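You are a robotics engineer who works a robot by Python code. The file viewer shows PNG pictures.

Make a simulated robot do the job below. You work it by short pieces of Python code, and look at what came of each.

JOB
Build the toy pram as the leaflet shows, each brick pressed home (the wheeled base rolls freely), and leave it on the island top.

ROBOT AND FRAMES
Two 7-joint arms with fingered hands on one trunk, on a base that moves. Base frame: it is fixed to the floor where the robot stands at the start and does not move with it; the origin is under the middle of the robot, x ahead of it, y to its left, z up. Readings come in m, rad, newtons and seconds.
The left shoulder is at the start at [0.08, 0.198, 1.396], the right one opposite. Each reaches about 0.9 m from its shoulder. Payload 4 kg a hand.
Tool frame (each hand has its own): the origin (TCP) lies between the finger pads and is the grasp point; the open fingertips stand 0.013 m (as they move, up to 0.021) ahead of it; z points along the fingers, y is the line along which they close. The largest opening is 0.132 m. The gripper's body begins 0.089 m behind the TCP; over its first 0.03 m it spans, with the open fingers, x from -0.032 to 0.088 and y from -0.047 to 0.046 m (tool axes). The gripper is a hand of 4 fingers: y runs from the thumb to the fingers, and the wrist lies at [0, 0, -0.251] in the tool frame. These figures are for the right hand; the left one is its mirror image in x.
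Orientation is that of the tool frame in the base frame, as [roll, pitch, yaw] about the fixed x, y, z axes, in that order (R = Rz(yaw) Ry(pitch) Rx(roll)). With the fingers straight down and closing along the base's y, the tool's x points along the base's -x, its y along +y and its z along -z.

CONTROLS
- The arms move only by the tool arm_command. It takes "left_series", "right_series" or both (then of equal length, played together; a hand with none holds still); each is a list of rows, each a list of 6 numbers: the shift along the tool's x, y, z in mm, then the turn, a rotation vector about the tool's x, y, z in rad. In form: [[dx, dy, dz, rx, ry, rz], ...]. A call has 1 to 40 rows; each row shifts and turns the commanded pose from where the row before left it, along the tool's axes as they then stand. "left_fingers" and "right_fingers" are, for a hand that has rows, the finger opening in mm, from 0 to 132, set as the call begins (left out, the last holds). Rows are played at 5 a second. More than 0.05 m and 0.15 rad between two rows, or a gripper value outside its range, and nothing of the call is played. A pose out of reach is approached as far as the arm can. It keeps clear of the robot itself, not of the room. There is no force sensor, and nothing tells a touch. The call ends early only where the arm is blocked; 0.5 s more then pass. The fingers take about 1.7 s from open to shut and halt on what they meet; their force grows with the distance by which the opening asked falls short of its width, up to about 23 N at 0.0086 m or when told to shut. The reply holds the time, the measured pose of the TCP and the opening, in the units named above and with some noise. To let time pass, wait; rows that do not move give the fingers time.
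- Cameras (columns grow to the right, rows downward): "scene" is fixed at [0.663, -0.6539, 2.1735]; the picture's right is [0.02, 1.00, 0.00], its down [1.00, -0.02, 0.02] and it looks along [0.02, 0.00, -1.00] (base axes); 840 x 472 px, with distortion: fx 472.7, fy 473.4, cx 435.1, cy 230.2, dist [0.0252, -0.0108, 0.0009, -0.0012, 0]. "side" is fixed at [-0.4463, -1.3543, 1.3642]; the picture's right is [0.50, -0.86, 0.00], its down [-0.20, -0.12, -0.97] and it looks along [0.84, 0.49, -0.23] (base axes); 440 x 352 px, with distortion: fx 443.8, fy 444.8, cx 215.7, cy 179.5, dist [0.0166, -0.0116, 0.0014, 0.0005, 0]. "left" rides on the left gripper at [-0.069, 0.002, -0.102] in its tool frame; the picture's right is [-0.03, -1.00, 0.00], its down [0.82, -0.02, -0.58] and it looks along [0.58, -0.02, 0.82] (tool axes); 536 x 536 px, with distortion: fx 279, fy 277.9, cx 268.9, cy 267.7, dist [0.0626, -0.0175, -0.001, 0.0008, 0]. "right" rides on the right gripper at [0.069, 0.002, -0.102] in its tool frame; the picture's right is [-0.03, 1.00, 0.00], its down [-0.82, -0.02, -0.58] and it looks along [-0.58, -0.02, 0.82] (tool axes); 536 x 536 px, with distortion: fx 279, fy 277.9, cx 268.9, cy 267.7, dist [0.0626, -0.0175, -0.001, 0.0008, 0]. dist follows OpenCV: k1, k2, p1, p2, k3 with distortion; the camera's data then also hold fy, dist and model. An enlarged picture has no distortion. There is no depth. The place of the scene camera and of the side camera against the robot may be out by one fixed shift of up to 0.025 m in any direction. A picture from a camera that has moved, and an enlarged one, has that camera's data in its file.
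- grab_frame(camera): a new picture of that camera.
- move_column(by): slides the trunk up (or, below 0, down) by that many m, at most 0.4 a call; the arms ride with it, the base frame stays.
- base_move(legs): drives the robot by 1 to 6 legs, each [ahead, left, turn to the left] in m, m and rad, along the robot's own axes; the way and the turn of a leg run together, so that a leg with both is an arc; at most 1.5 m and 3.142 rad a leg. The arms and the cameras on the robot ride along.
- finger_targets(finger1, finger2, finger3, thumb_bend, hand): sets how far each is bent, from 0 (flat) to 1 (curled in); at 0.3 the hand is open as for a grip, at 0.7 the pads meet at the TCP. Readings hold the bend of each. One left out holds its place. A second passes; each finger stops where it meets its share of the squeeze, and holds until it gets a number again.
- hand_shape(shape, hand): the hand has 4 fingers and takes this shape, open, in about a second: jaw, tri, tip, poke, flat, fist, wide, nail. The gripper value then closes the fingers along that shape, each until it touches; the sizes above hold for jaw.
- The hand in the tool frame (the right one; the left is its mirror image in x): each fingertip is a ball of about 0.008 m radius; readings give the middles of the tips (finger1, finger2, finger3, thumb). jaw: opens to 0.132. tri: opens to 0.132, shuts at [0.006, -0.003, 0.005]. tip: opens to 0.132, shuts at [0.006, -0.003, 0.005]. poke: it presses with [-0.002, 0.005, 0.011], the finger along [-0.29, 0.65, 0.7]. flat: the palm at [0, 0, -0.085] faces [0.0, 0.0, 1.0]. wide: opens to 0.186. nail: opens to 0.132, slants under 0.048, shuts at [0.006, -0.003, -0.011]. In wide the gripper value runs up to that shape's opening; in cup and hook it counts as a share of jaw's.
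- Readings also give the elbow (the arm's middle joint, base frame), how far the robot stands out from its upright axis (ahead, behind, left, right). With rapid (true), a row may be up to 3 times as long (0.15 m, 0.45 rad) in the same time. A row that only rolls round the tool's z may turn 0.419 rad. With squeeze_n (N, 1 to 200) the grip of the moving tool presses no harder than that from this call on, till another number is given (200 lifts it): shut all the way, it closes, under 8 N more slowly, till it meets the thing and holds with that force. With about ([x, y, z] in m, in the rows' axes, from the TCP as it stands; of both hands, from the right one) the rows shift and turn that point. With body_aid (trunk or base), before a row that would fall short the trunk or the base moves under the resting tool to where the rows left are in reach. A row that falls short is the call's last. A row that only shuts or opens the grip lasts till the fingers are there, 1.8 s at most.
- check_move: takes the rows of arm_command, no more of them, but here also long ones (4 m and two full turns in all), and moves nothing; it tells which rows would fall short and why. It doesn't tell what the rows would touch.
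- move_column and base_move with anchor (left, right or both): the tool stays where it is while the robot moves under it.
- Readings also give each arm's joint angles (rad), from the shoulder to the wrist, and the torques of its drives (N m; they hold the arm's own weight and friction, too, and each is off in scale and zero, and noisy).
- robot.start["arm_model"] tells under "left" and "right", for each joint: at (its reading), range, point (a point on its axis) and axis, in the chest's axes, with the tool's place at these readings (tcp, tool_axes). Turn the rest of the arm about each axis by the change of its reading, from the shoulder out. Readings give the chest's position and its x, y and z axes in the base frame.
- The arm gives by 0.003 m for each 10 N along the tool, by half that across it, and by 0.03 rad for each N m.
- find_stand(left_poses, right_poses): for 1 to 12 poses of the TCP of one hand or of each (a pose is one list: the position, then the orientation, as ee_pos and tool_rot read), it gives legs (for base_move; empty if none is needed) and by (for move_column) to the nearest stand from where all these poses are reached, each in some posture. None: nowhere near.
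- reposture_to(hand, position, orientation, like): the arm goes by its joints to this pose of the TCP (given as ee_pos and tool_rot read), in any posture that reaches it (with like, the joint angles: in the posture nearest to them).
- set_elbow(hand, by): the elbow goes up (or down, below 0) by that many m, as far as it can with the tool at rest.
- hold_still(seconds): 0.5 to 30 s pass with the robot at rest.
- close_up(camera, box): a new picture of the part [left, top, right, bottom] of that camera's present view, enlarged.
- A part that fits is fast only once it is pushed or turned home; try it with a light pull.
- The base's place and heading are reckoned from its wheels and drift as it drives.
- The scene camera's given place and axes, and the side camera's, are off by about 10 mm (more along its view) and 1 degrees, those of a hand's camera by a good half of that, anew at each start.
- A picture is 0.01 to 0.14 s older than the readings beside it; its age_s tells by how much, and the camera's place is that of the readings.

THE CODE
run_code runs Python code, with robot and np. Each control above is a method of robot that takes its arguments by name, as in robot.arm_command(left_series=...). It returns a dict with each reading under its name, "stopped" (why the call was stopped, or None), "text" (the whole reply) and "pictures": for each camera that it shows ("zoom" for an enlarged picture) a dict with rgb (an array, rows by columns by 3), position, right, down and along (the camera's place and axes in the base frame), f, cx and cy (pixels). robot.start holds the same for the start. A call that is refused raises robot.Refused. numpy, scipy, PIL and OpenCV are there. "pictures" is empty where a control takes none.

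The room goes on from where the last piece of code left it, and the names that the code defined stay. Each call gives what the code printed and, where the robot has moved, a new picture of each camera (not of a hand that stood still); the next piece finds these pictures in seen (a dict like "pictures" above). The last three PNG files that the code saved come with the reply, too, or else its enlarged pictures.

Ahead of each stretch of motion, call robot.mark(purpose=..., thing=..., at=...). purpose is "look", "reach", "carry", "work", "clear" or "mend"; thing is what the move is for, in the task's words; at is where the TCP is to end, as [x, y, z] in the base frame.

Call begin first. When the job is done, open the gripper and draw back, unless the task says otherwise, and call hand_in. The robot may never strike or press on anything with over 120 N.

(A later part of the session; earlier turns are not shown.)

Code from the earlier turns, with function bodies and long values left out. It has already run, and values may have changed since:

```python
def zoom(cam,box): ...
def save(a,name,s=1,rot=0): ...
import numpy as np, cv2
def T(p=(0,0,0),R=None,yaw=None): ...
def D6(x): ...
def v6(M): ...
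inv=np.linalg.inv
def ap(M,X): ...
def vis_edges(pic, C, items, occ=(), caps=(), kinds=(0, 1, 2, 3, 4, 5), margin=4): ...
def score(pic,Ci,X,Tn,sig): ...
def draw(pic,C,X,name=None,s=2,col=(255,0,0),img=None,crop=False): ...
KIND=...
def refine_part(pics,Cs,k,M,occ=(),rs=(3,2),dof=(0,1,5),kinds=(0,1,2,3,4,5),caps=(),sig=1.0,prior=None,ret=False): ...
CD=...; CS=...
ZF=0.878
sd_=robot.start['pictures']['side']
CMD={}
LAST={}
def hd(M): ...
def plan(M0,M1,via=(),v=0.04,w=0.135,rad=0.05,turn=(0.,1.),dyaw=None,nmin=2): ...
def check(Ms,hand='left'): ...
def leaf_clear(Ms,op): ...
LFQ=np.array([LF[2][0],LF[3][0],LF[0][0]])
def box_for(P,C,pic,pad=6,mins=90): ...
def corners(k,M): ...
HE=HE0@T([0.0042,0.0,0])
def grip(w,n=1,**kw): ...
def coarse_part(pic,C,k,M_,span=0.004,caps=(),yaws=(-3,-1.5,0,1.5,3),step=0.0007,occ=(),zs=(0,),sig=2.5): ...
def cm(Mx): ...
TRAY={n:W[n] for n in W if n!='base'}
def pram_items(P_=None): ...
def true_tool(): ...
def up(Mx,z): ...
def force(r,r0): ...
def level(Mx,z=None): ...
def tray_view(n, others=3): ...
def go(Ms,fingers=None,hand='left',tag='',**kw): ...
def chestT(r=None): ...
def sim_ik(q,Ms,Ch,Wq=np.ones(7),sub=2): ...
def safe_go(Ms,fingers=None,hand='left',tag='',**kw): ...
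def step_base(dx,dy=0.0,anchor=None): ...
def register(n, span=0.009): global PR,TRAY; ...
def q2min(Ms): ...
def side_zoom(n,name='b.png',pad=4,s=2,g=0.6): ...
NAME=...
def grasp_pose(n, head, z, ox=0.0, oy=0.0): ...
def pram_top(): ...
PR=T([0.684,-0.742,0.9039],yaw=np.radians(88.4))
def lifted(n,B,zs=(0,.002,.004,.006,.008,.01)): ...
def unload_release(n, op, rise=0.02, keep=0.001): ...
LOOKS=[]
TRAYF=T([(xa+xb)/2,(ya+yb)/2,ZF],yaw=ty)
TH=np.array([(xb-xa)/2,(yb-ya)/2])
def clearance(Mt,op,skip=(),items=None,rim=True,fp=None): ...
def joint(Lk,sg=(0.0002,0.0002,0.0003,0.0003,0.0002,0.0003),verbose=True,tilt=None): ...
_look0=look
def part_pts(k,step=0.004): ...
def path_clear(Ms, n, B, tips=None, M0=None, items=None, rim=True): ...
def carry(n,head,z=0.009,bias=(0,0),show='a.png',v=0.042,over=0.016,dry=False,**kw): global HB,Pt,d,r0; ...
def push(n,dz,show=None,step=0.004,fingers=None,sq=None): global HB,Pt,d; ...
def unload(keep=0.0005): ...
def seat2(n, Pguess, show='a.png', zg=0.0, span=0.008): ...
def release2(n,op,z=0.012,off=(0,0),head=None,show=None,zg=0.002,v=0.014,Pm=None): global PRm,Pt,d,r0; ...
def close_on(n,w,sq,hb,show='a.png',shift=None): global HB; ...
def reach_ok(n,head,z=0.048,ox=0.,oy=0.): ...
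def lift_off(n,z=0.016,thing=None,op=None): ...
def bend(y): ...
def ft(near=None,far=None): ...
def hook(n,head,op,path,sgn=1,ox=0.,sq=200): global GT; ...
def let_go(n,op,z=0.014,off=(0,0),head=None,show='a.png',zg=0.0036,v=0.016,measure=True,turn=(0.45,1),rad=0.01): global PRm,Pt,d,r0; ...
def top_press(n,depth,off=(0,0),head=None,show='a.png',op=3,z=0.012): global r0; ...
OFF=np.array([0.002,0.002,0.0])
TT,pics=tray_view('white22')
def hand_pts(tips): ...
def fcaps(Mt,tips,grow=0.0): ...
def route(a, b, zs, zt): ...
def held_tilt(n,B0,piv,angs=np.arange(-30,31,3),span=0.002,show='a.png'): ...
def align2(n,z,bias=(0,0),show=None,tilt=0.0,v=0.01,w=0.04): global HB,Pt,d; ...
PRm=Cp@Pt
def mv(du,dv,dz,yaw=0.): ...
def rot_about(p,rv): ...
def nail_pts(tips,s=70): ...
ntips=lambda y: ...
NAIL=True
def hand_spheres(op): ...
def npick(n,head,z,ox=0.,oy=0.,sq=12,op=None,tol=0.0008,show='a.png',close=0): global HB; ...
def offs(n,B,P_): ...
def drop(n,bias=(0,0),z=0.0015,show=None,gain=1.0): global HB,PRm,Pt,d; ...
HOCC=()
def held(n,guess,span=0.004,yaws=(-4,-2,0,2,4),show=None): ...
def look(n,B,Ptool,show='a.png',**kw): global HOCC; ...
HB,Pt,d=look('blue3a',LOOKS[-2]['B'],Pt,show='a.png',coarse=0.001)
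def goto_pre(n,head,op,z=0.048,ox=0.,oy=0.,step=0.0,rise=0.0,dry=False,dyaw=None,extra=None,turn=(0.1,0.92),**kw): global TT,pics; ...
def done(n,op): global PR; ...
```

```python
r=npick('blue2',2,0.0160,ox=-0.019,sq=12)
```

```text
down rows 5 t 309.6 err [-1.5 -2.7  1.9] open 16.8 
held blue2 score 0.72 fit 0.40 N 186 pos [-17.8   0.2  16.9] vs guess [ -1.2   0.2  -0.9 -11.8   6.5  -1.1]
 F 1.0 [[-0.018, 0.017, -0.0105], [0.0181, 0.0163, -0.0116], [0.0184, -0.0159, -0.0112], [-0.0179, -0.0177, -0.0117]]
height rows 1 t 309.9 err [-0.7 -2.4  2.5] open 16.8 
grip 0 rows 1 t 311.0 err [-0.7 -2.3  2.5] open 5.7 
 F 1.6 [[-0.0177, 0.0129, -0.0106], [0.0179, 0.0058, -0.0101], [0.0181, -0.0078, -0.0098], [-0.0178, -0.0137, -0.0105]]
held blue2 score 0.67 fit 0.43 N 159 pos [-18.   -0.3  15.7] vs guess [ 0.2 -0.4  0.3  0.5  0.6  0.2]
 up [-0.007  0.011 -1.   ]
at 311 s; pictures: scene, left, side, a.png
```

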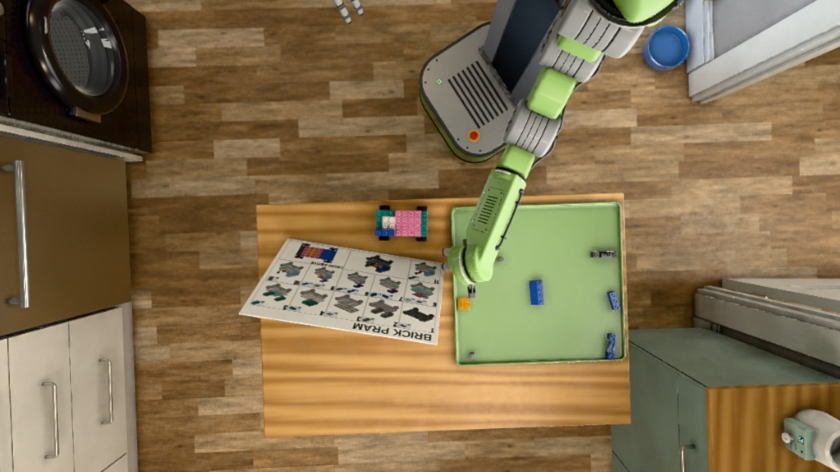

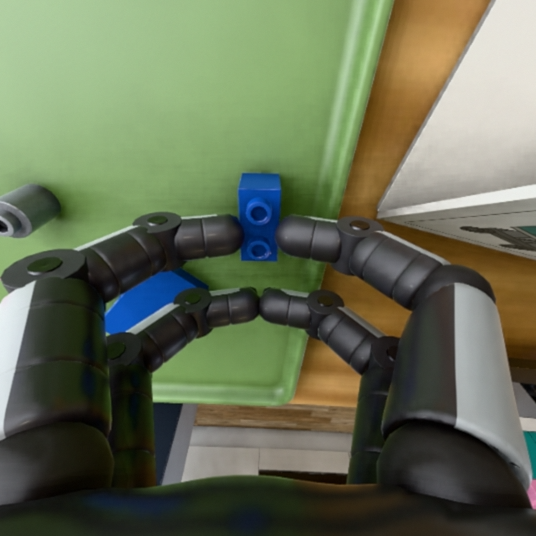

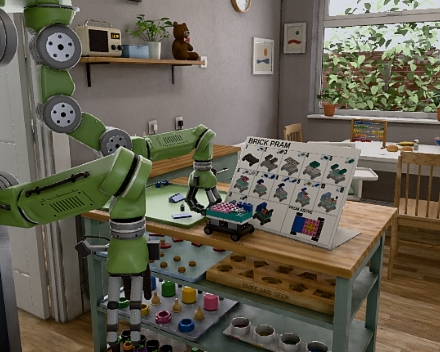

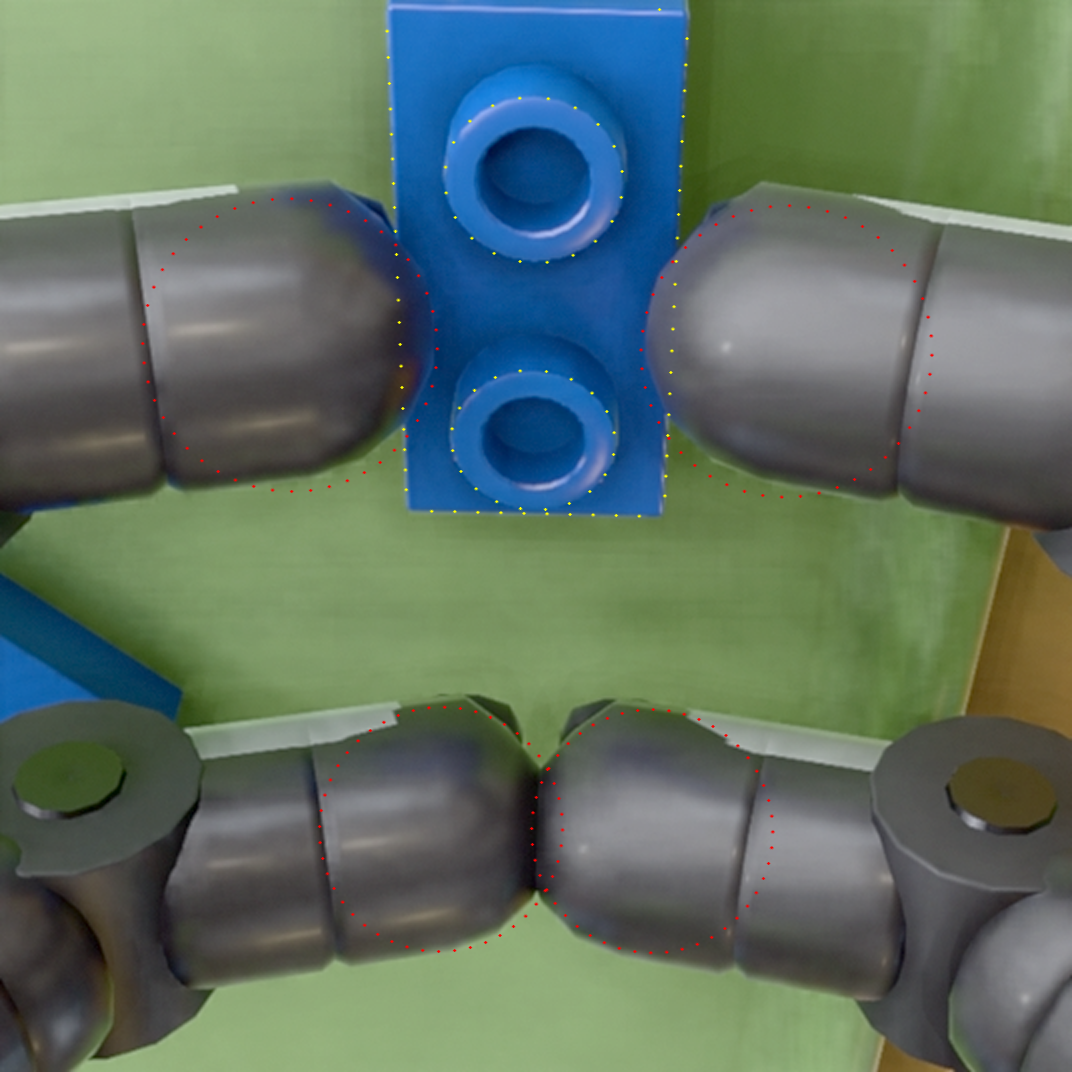

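```python
def test_lift(n,h=0.012):
    global HB
    robot.mark(purpose='carry',thing=NAME[n],at=[float(v) for v in up(CMD['left'],h)[:3,3]])
    Cp=CMD['left'].copy();r=go([up(Cp,0.001),up(Cp,0.005),up(Cp,h)],tag='lift');print(r['left_fingertips'])
    B=lifted(n,HB,zs=(-.002,0,.002,.005,.008,.011));B,p=held(n,B,span=0.002);print(' up',np.round(B[:3,2],3))
    assert abs(B[2,3]-HB[2,3])<0.002,'not held';HB=B
test_lift('blue2')
r=carry('blue2',-3,z=0.011,bias=(-0.004,0.004));print(np.round(d*1000,2))
```

```text
lift rows 3 t 312.0 err [-2.1 -2.6  2.4] open 2.5 
[[-0.0177, 0.0129, -0.0106], [0.0181, 0.0053, -0.0114], [0.0189, -0.0061, -0.0106], [-0.0178, -0.0125, -0.0105]]
sunk? [(-0.002, 0.57), (0, 0.71), (0.002, 0.64), (0.005, 0.54), (0.008, 0.47), (0.011, 0.29)]
held blue2 score 0.67 fit 0.37 N 149 pos [-17.9   0.1  16.7] vs guess [-0.6  0.6 -1.  35.9  0.9  5.1]
 up [-0.008 -0.025 -1.   ]
scene pram: score 0.68 fit 0.26/2547 [ 0.6678 -0.7513  0.9021] 85.17
rows 10 leaflet 0.024 q2 -0.09 heading -5.1
 gaps [(8, {'blue3a': 4.2}), (9, {'blue3a': 4.2})]
hover blue2 rows 10 t 314.5 err [-2.9 -2.2  3.7] open 0.0 
held blue2 score 0.37 fit 0.33 N 43 pos [-17.6   3.2  18.3] vs guess [-0.2  3.  -1.7 55.   1.3  1.9]
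pram 0.66 fit 0.37/1977 sd [0.1  0.04 0.08] | OFF mm [-0.83  3.59 10.22] mrad [  1.6 -58.2   3.8]
   JOINT mm [-0.67  3.36 10.56] mrad [  2.3 -59.7   1.9]
 true-cmd [-1.4 -2.   0.8]
[ -0.75   3.47  10.39   1.96 -58.92   2.88]
at 314 s; pictures: scene, left, side, a.png
```

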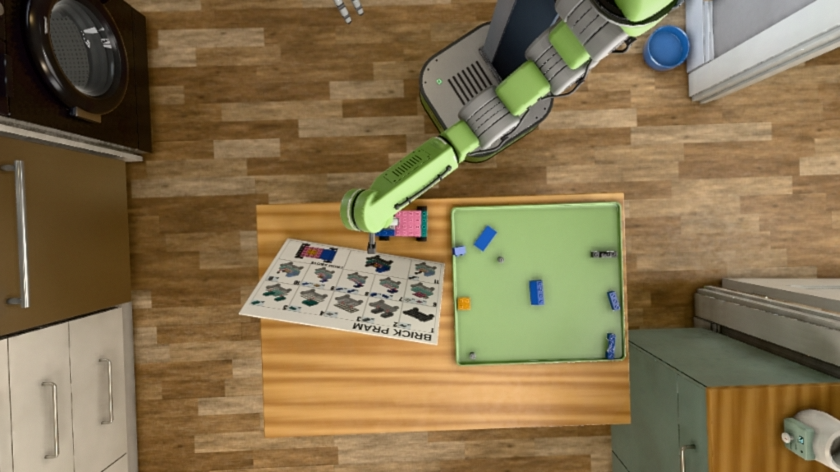

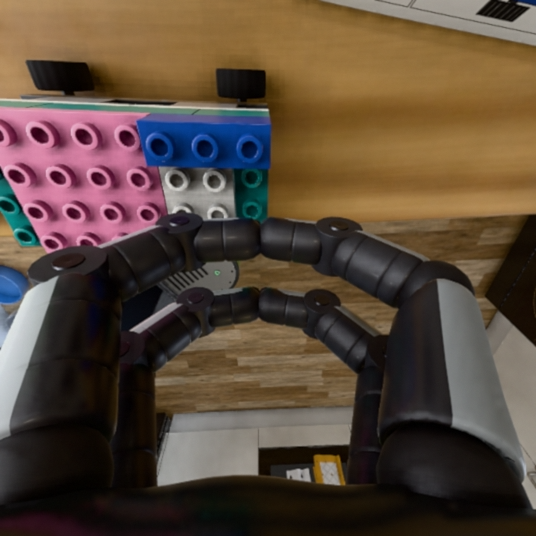

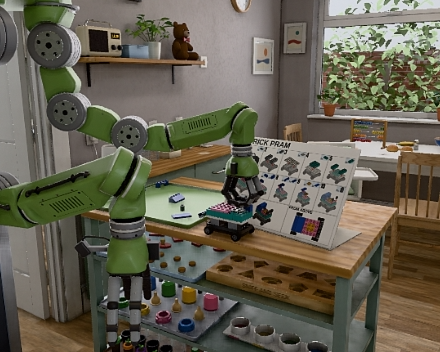

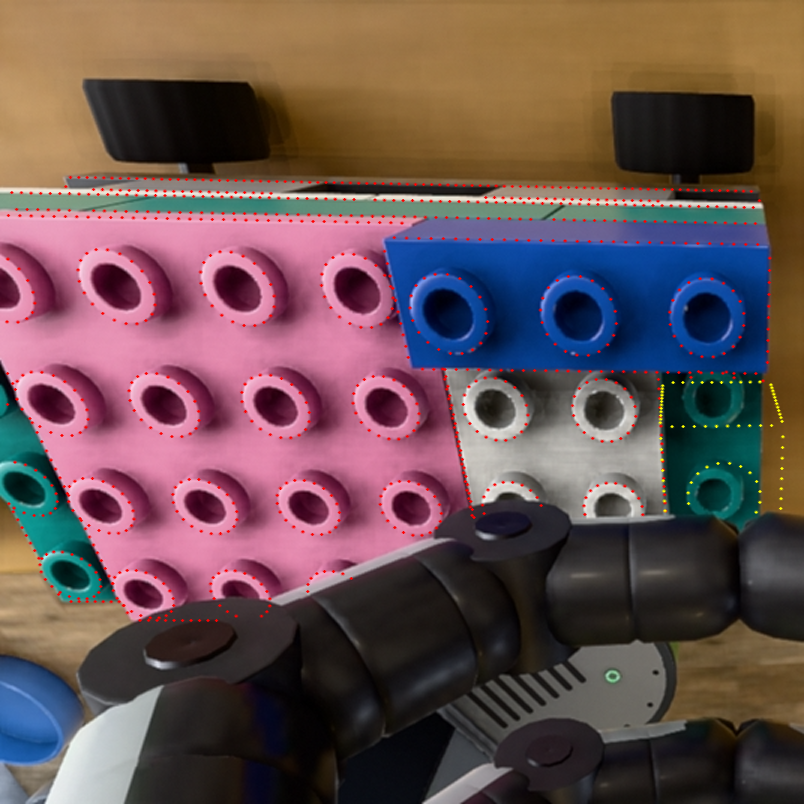

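```python
ps=zoom('scene',[425,215,515,290]);save((255*(ps['rgb']/255.)**0.7).astype(np.uint8),'a.png',1.4)
a=zoom('side',box_for(np.array([[0.75,-0.607,0.88],[0.75,-0.607,0.91]]),CD,sd_,pad=2,mins=40));save((255*(a['rgb']/255.)**0.6).astype(np.uint8),'b.png',2.5)
print(KIND['blue2'],TRAYF,TH)
```

```text
('brick', 2, 1) [[ 0.9995  0.0306  0.      0.8508]
 [-0.0306  0.9995  0.     -0.4061]
 [ 0.      0.      1.      0.8815]
 [ 0.      0.      0.      1.    ]] [0.2098 0.2248]
at 314 s; pictures: a.png, b.png
```

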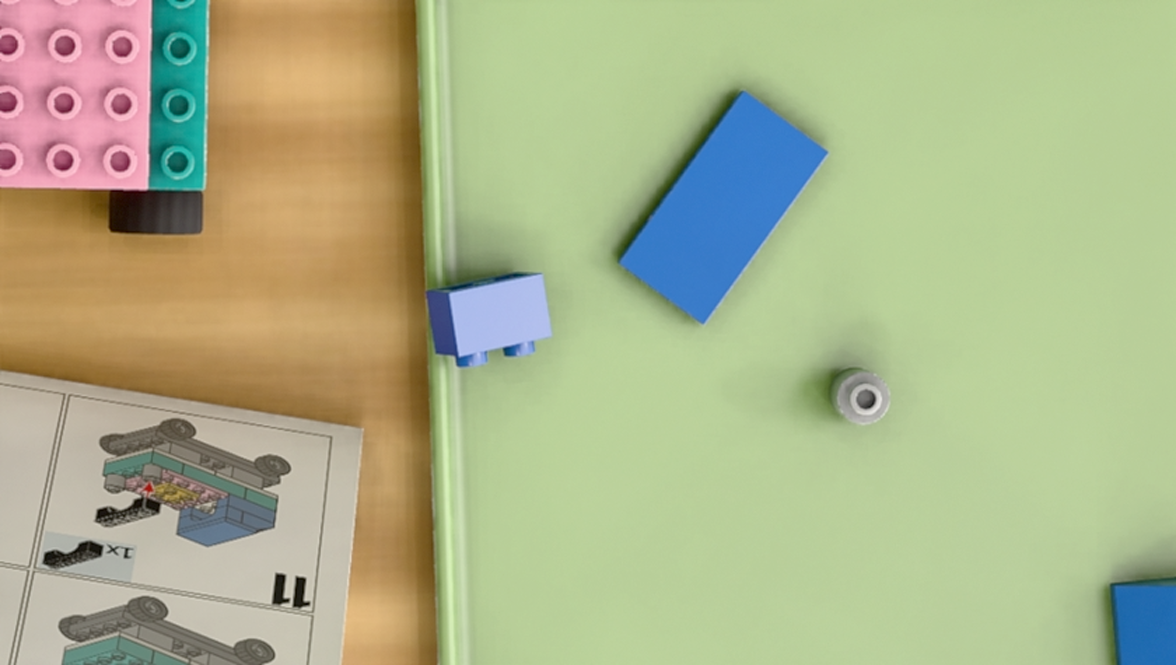

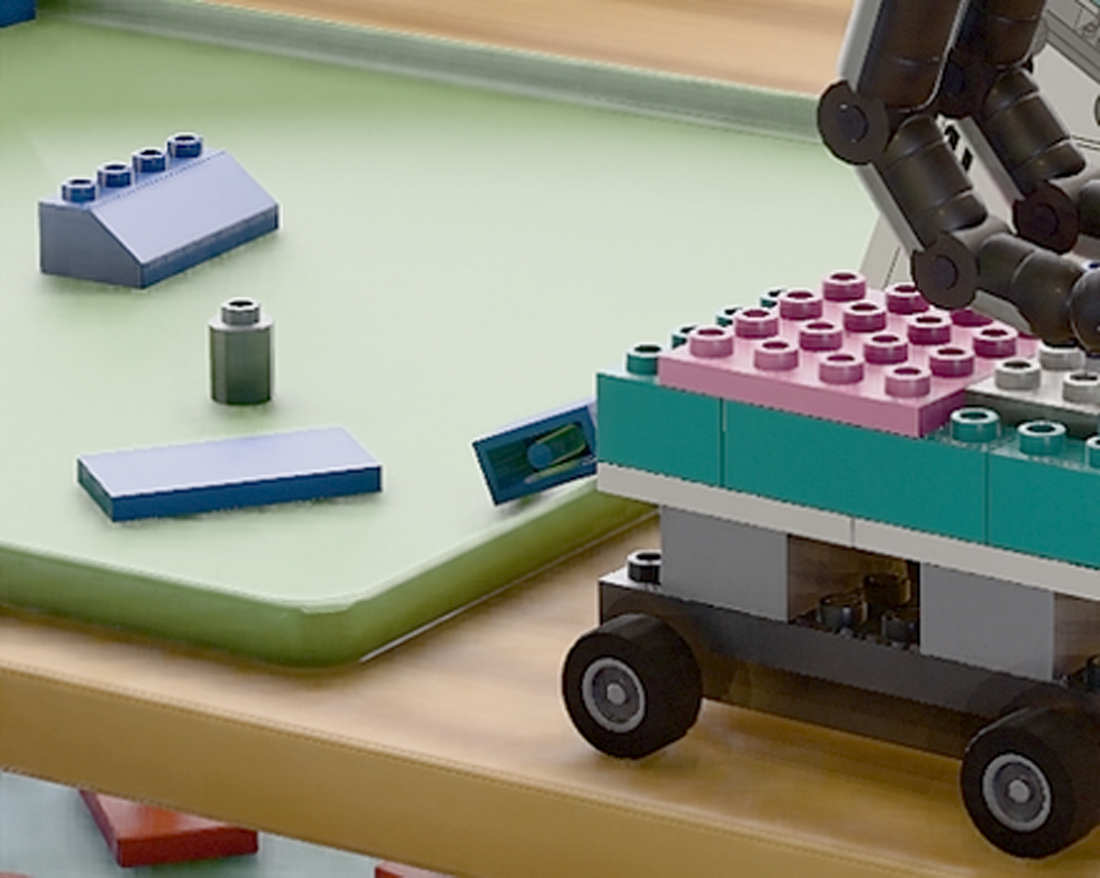

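```python
def bpz(pic,C,uv,z):
    v=C[:3,:3]@np.array([(uv[0]-pic['cx'])/pic['f'],(uv[1]-pic['cy'])/pic['f'],1]);return C[:3,3]+v*(z-C[2,3])/v[2]
Q=[bpz(ps,CS,np.array(uv)/1.4,ZF+h) for uv,h in(((445,289),.027),((541,273),.015),((551,336),.015),((456,354),.027))];print(np.round(Q,4))
Lx=(Q[0]+Q[3]-Q[1]-Q[2]);Lx/=np.linalg.norm(Lx);Zs=Q[2]+Q[3]-Q[0]-Q[1];Zs-=Lx*(Zs@Lx);Zs/=np.linalg.norm(Zs);Yl=np.cross(Zs,Lx);print(Lx,Zs,Yl)
Bl=np.eye(4);Bl[:3,:3]=np.c_[Lx,Yl,Zs];nup=Yl*np.sign(Yl[2]);Bl[:3,3]=(Q[0]+Q[1])/2-nup*0.008
B2,e,N=refine_part([ps,a],[CS,CD],KIND['blue2'],Bl,occ=pram_items(),rs=(4,3,2),dof=range(6));print(e,N,np.round(v6(inv(Bl)@B2)*1000,1));print(np.round(B2,4),(corners(KIND['blue2'],B2)[:,2].min()-ZF)*1000)
for pic,C,nm,s_ in((ps,CS,'a.png',1.4),(a,CD,'b.png',2.5)):
    X,Tn,K=vis_edges(pic,C,[(KIND['blue2'],B2)]);draw(pic,C,X,nm,s_)
```

```text
[[ 0.74   -0.6225  0.9085]
 [ 0.7379 -0.5933  0.8965]
 [ 0.7567 -0.5915  0.8965]
 [ 0.7593 -0.6205  0.9085]]
[ 0.0753 -0.9219  0.3801] [0.9965 0.0838 0.0059] [ 0.0373 -0.3783 -0.9249]
0.31076901593498324 212 [ -0.2  -0.8  -0.  -49.9 -17.7 -30.9]
[[ 0.0925 -0.0098  0.9957  0.7392]
 [-0.9082 -0.4107  0.0804 -0.6104]
 [ 0.4081 -0.9117 -0.0469  0.8957]
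 [ 0.      0.      0.      1.    ]] -0.5424870121708558
at 314 s; pictures: a.png, b.png
```

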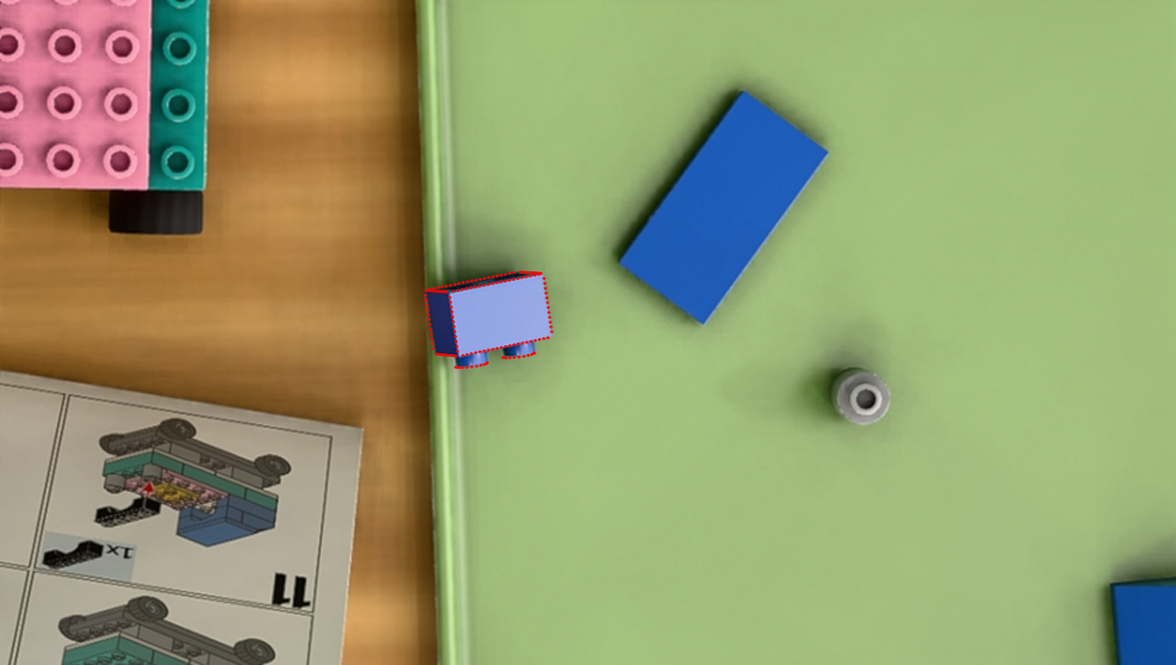

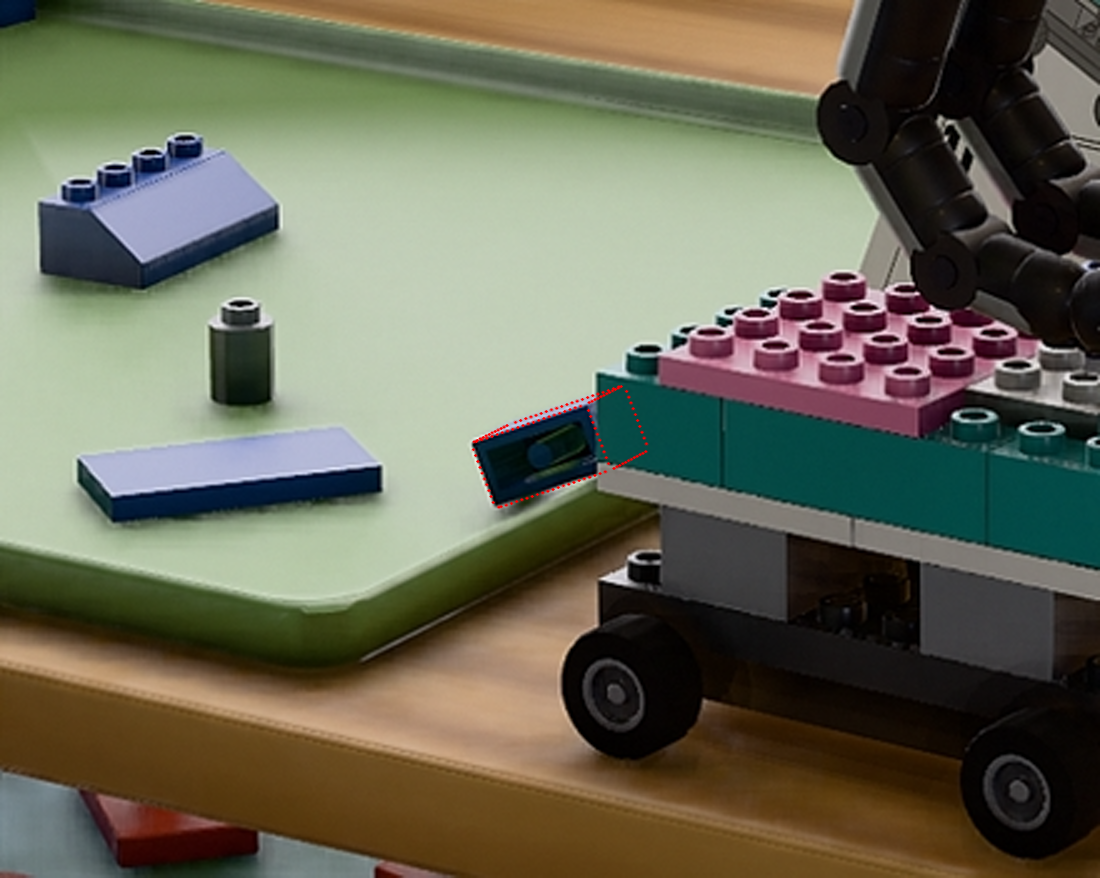

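```python
TRAY['blue2']=B2
def end_grip(B,a_=0.0095,zt=0.0114,dt=0.0,oy=0.0):
    Mt=np.eye(4);Mt[:3,:3]=np.c_[[0,0,-1],[-1,0,0],[0,1,0]];Mt[:3,3]=[0,0.008-zt,a_+0.018]
    return B@Mt@D6(np.array([0,0,0,dt,0,0]))@T([0,oy,0])
def leaf_d(P,R):
    o,e1,e2=LFQ[0],LFQ[1]-LFQ[0],LFQ[2]-LFQ[0];A=np.c_[e1,e2];st=np.clip(np.linalg.lstsq(A,(P-o).T,rcond=None)[0].T,0,1);return (np.linalg.norm(P-o-st@A.T,axis=1)-R).min()
for a_ in(0.008,0.0095,0.011):
    for y,oy in((0.024,0),(0.025,0),(0.024,-0.001)):
        Gt=end_grip(B2,a_,oy=oy);fp=nail_pts(ntips(y));P=ap(Gt,fp[0])
        print(a_,y,oy,clearance(Gt,0,['blue2'],fp=fp),'floor %.1f leaflet %.1f'%(((P[:,2]-fp[1]).min()-ZF)*1000,leaf_d(P,fp[1])*1000),round(leaf_clear([Gt],0.032),3))
Gt=cm(end_grip(B2));pre=Gt@T([0,0,-0.032]);a0=CMD['left'][:3,3]
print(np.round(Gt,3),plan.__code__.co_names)
```

```text
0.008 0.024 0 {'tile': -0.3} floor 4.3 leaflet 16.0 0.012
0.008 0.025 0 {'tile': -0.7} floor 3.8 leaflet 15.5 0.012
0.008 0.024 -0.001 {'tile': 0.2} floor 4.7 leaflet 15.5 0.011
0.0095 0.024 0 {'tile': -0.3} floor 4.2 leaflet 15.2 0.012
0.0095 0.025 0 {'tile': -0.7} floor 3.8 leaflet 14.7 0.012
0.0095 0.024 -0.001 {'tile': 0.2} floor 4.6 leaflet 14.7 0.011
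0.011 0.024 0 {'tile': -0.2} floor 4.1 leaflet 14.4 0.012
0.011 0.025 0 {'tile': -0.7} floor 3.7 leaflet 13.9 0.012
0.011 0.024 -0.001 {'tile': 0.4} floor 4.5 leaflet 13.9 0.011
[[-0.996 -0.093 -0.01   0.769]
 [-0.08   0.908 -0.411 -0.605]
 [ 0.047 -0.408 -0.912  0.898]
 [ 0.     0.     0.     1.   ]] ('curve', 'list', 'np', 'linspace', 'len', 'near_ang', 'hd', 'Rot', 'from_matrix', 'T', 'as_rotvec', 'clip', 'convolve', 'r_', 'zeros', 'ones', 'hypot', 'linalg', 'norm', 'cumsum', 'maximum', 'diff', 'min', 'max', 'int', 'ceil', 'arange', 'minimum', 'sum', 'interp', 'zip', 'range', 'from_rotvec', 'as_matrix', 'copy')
at 314 s; pictures: none, as the robot has not moved
```

```python
for dt in(-0.05,0.05):
    Gt=end_grip(B2,dt=dt,oy=-0.0005);print(dt,np.round(Gt[:3,2],2),clearance(Gt,0,['blue2'],fp=nail_pts(ntips(0.024))))
DT=min((-0.05,0.05),key=lambda dt:abs(end_grip(B2,dt=dt)[1,2]))
Gt=end_grip(B2,dt=DT,oy=-0.0005);pre=cm(Gt@T([0,0,-0.034]));a0=CMD['left'][:3,3];zs=pram_top()+0.024
Mp=plan(CMD['left'],pre,[[a0[0],a0[1],zs+0.004],[0.715,-0.65,zs],[pre[0,3]-0.005,pre[1,3]+0.006,pre[2,3]+0.02]],rad=0.05,turn=(0.2,0.92))
print(len(Mp),leaf_clear(Mp,0.032),q2min(Mp),path_clear(Mp,None,None,tips=ntips(0.024)))
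def stand_pose(xy,Bh,th=70,yaw=0.,gap=0.0):
    # tool pose with the held brick (Bh in the tool) leaning 90-th degrees, lowest edge on the floor
    Bw=np.eye(4);Bw[:3,:3]=np.c_[[0,-1,0],[0,0,-1],[1,0,0]];Bw=T(yaw=yaw)@D6(np.array([0,0,0,0,-np.radians(th),0]))@Bw
    Bw[:3,3]=[xy[0],xy[1],0];Bw[2,3]=ZF+gap-corners(KIND['blue2'],Bw)[:,2].min();return Bw@inv(Bh),Bw
Bh=inv(end_grip(B2))@B2
for xy,yaw in(((0.77,-0.36),0),((0.80,-0.33),0.3),((0.84,-0.52),0),((0.84,-0.52),-0.4),((0.93,-0.33),0.1)):
    St,Bw=stand_pose(xy,Bh,72,yaw);S,R=hand_spheres(0.026);Pw=ap(St,S);G1=cm(Gt)
    Mc=plan(up(G1,0.015),cm(St),[up(G1,0.045)[:3,3],St[:3,3]+[0,0,0.035]],rad=0.05,turn=(0.1,0.9))
    Q=sim_ik(LAST['left_joint angles'],[T(LAST['left_ee_pos']-CMD['left'][:3,3])@m for m in Mp+[G1]+Mc],chestT())
    print(xy,yaw,len(Mc),np.round(St[:3,2],2),'low %.0f'%(((Pw[16:,2]-R[16:]).min()-ZF)*1000),clearance(St,0,['blue2'],fp=(S[16:],R[16:],None)),np.round(Q[-1],2),np.round(Q[:,1].min(),2),check(Mp[::2]+[G1]+Mc[::2]+[Mc[-1]])[:150].split('\n')[0])
print(np.round(robot.start['arm_model']['left']['range'],2))
```

```text
-0.05 [-0.01 -0.36 -0.93] {'tile': 2.2}
0.05 [-0.01 -0.46 -0.89] {'tile': -2.3}
10 0.03196709053052778 -0.22 []
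(0.77, -0.36) 0 14 [ 0.95  0.   -0.31] low 6 {'rim': -3.0} [ 1.26 -0.42 -0.05  1.78  4.38  0.23 -2.98] -0.73 left hand would fall short: row 12, 13, 14 (row 12: joint 3, 5 at its end (1 is at the shoulder); short by 0.047 m and 0.244 rad; another posture of t
(0.8, -0.33) 0.3 14 [ 0.91  0.28 -0.31] low 6 {} [ 1.04 -0.41  0.15  1.59  1.74  0.37 -0.26] -0.65 every row is in reach
(0.84, -0.52) 0 13 [ 0.95  0.   -0.31] low 6 {'tile': 1.5} [ 0.58 -0.26  0.2   1.41  1.68  0.55 -0.26] -0.46 every row is in reach
(0.84, -0.52) -0.4 14 [ 0.88 -0.37 -0.31] low 6 {} [ 0.93 -0.25  0.1   1.5   4.23  0.32 -2.89] -0.48 left hand would fall short: row 11, 12, 13, 14 (row 11: joint 5 at its end (1 is at the shoulder); short by 0.015 m and 0.157 rad; another posture of 
(0.93, -0.33) 0.1 14 [ 0.95  0.09 -0.31] low 6 {'slope': -3.0} [ 1.18 -0.1   0.26  1.17  3.39  0.09 -1.87] -0.37 left hand would fall short: row 12, 13 (row 12: joint 5 at its end (1 is at the shoulder); short by 0.052 m and 0.244 rad; another posture of the arm 
[[-1.87  1.87]
 [-1.15  2.16]
 [-0.45  1.66]
 [ 0.03  2.57]
 [-2.86  2.86]
 [-2.86  2.86]
 [-3.    3.  ]]
at 314 s; pictures: scene, side
```

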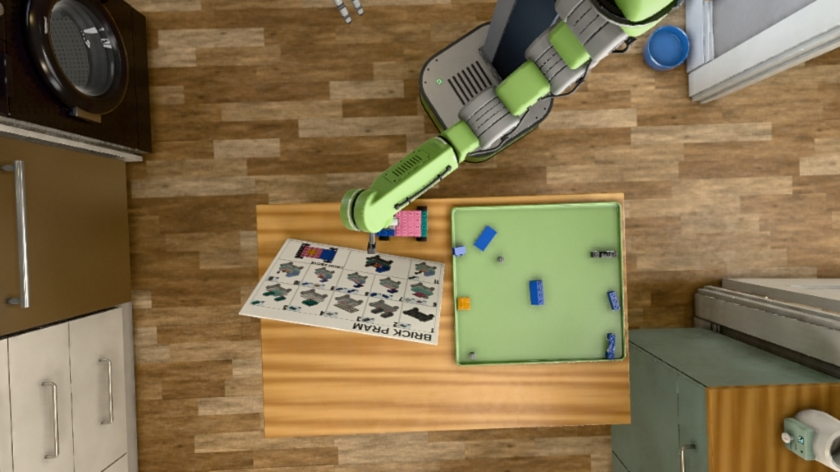

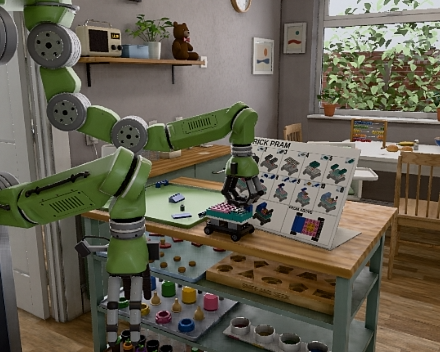

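```python
robot.mark(purpose='mend',thing=NAME['blue2'],at=[float(v) for v in cm(Gt)[:3,3]])
r=safe_go(Mp,fingers=32,tag='pre blue2',squeeze_n=200);print(r['left_fingertips'])
def held6(n,g,span=0.005,show='a.png'):
    f=robot.grab_frame(camera='left')['pictures']['left'];p=zoom('left',box_for(corners(KIND[n],g),HE,f,pad=26));caps=fcaps(np.eye(4),LAST['left_fingertips'],-0.001)
    X,Tn,K=vis_edges(p,HE,[(KIND[n],g)],(),caps);gr=np.arange(-span,span+1e-6,0.0007);Dx=np.array([[a,b,c] for a in gr for b in gr for c in(-.003,-.0015,0,.0015,.003)])
    s=score(p,inv(HE),X[None]+Dx[:,None],Tn[None],2.5);B=T(Dx[s.argmax()])@g
    B,e,N=refine_part([p],[HE],KIND[n],B,rs=(10,6,4,3,2),dof=range(6),caps=caps)
    print('held6 %.2f fit %.2f/%d'%(s.max(),e,N),np.round(B[:3,3]*1000,1),'vs guess',np.round(v6(inv(g)@B)*1000,1))
    X,Tn,K=vis_edges(p,HE,[(KIND[n],B)],caps=caps);draw(p,HE,X,show,1.6);return B
Bt=held6('blue2',inv(true_tool())@B2)
```

```text
pre blue2 rows 10 t 316.8 err [-1.6 -3.4  3. ] open 30.4 
[[-0.0183, 0.0245, -0.0113], [0.0185, 0.0237, -0.0112], [0.0182, -0.0239, -0.0117], [-0.0186, -0.0236, -0.0113]]
held6 0.58 fit 0.24/187 [30.1  0.9 39.2] vs guess [ -0.7   1.7  -2.6  13.9 -10.   18. ]
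at 317 s; pictures: scene, left, side, a.png
```

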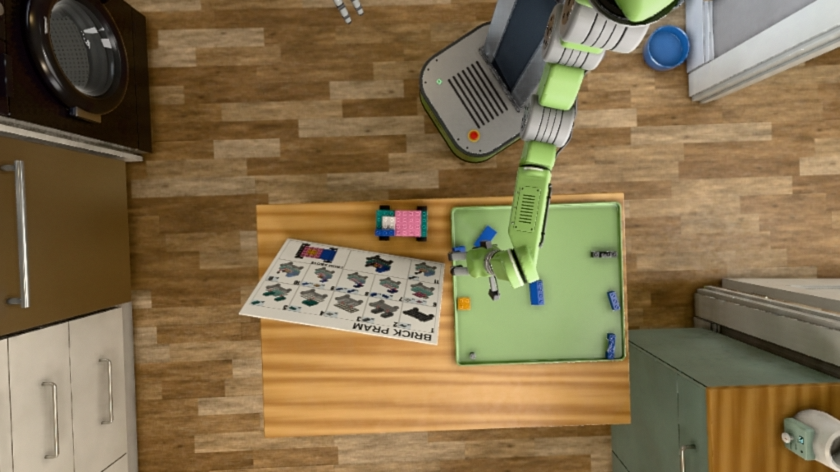

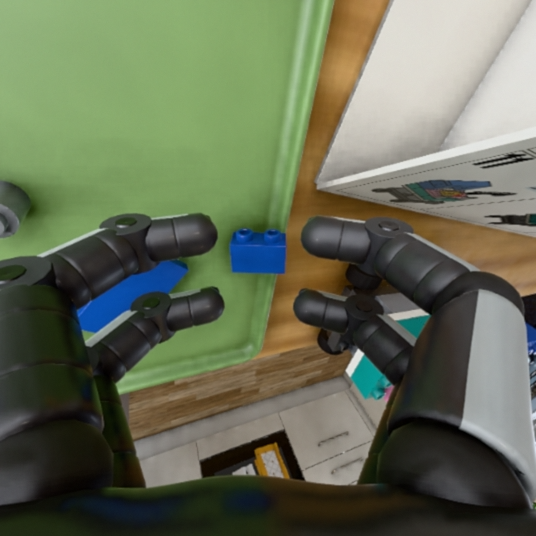

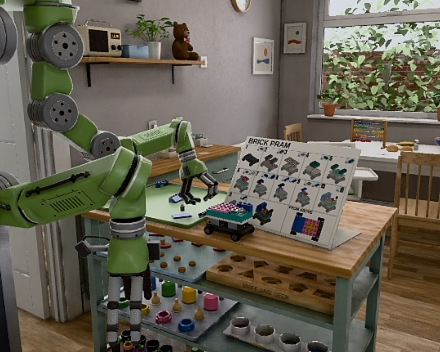

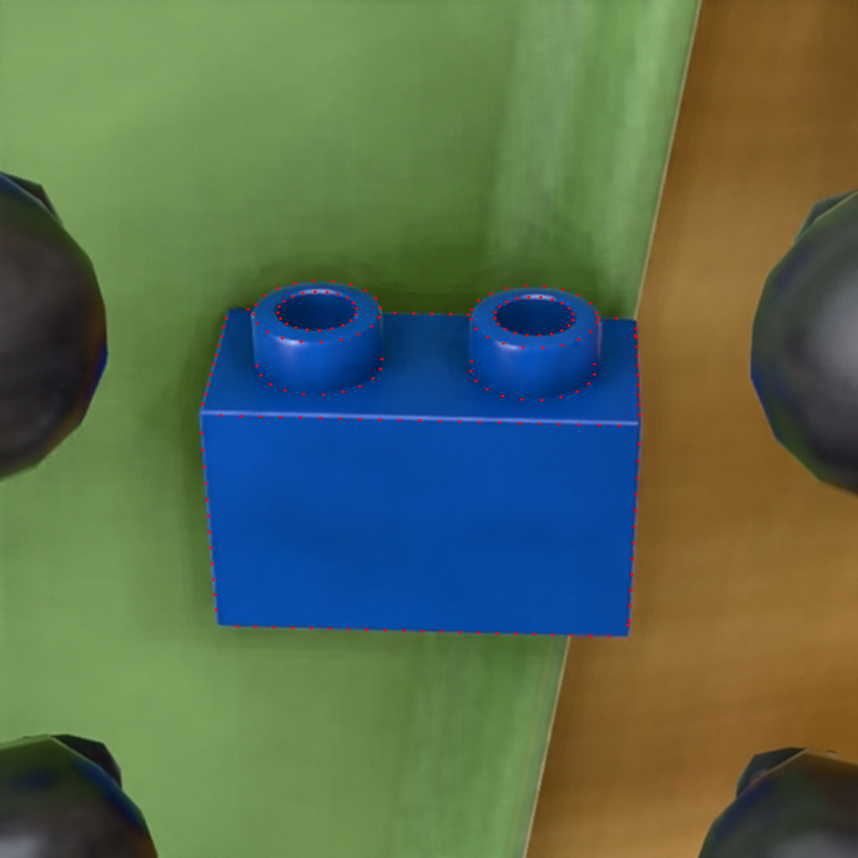

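```python
rp=dict(LAST);Cp=CMD['left'].copy();Gr=end_grip(Bt,zt=0.0110,dt=-0.03,oy=-0.0003);E=Cp@Gr
Ms=plan(Cp,E@T([0,0,-0.003]),[(E@T([0,0,-0.018]))[:3,3]],v=0.014,rad=0.015,turn=(0,0.5))+[E]
r=go(Ms,tag='down');print(force(r,rp),r['left_fingertips'])
Bh=held6('blue2',inv(Gr)@Bt,span=0.002);print(np.round(Bh[:3,:3],3))
for sx in(-1,1): print('top edge of end',np.round(ap(Bh,np.array([sx*0.016,-0.008,0.0095]))*1000,1))
```

```text
down rows 6 t 318.4 err [-3.5 -0.9  3.2] open 30.4 
1.4 [[-0.0183, 0.0245, -0.0113], [0.0185, 0.0237, -0.0112], [0.0182, -0.0239, -0.0117], [-0.0186, -0.0236, -0.0113]]
held6 0.59 fit 0.26/168 [26.8 -0.2  3.7] vs guess [ 0.4  0.7  0.7 -0.3  9.6  7. ]
[[ 0.01   0.    -1.   ]
 [-1.    -0.023 -0.01 ]
 [-0.023  1.     0.   ]]
top edge of end [17.2 15.9 -3.9]
top edge of end [ 17.5 -16.1  -4.6]
at 318 s; pictures: scene, left, side, a.png
```

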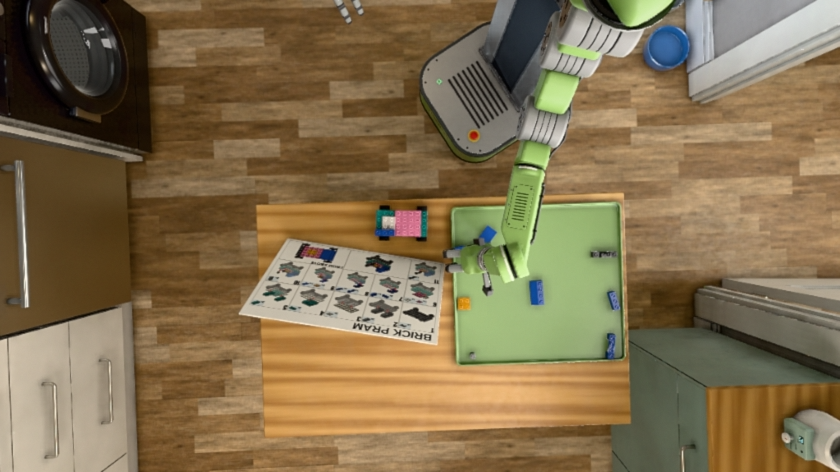

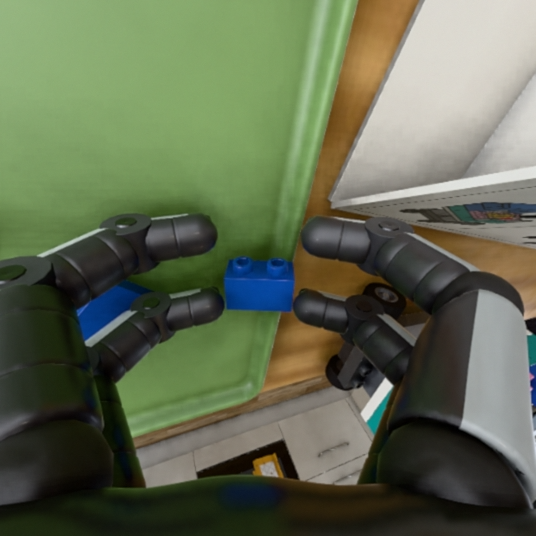

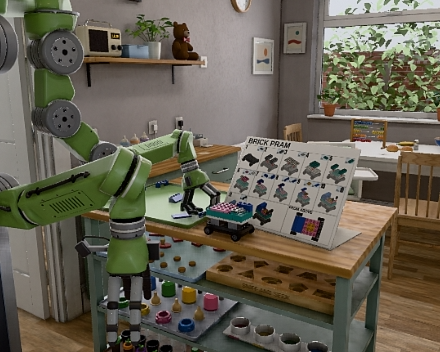

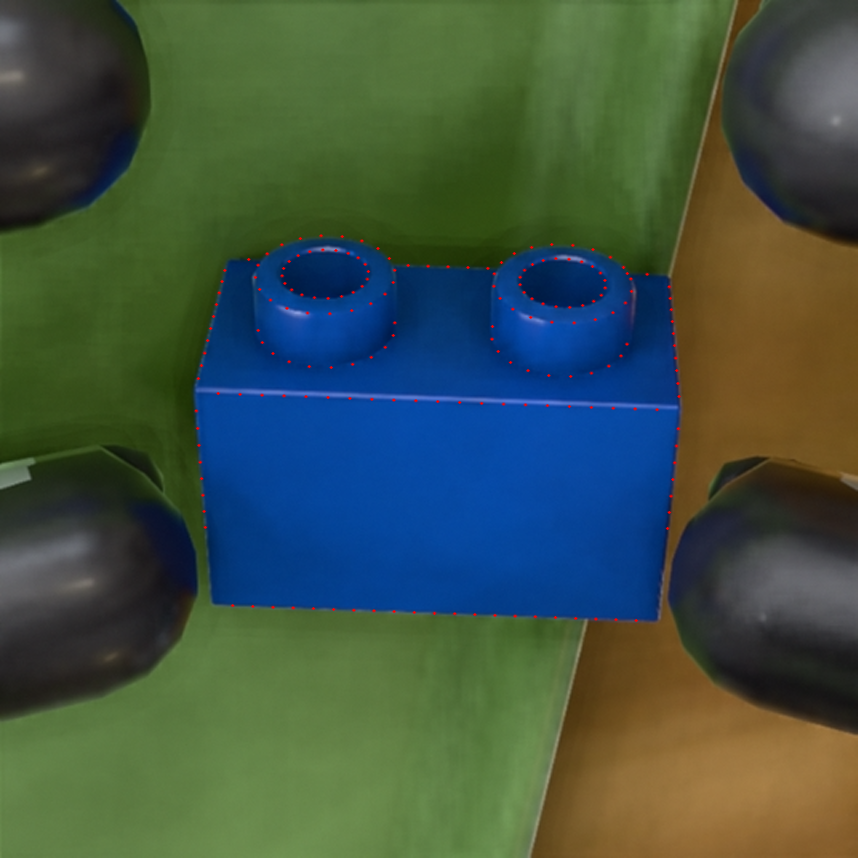

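```python
r=go([CMD['left']@T([-0.0005,0,0.0011])],tag='deeper')
r=grip(12,squeeze_n=12);print(r['left_fingertips'],r['left_opening'])
r=go([CMD['left'].copy()]*2,tag='settle');print(force(r,rp),r['left_fingertips'],r['left_opening'])
Bh=held6('blue2',T([0,0,-0.001])@Bh,span=0.002)
for sx in(-1,1): print('top edge of end',np.round(ap(Bh,np.array([sx*0.016,-0.008,0.0095]))*1000,1))
Cp=CMD['left'].copy();r=go([Cp@T([0,0,-0.004]),T([0,0.004,0])@Cp@T([0,0,-0.010])],tag='lift');print(r['left_fingertips'],r['left_opening'])
Bh2=held6('blue2',Bh,span=0.002,show='b.png')
for sx in(-1,1): print('top edge of end',np.round(ap(Bh2,np.array([sx*0.016,-0.008,0.0095]))*1000,1))
```

```text
deeper rows 1 t 318.8 err [-3.1 -2.7  3.9] open 30.4 
grip 12 rows 1 t 324.0 err [-3.3 -2.6  4. ] open 20.0 
[[-0.0174, 0.0102, -0.0127], [0.018, 0.0211, -0.0112], [0.0188, -0.0205, -0.0111], [-0.0183, -0.0153, -0.0122]] 0.02
settle rows 2 t 324.8 err [-3.3 -2.7  4. ] open 20.0 
1.2 [[-0.0174, 0.0102, -0.0127], [0.018, 0.0211, -0.0112], [0.0188, -0.0205, -0.0111], [-0.0183, -0.0153, -0.0122]] 0.02
held6 0.50 fit 0.31/142 [27.3 -0.2  3.3] vs guess [ -0.    0.6  -0.4  50.8  -5.5 -41.7]
top edge of end [18.1 16.3 -4.1]
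top edge of end [ 18.3 -15.7  -6.1]
lift rows 2 t 327.4 err [-3.3 -2.   3.3] open 18.6 
[[-0.0183, 0.0082, -0.0139], [0.018, 0.0211, -0.0112], [0.0188, -0.0205, -0.0111], [-0.0183, -0.012, -0.0127]] 0.0186
held6 0.53 fit 0.33/136 [27.4 -0.1  4. ] vs guess [ -0.2   0.6  -0.2  -2.7  -0.6 -25.6]
top edge of end [18.2 16.6 -3. ]
top edge of end [ 18.4 -15.3  -5.9]
at 328 s; pictures: scene, left, side, a.png, b.png
```

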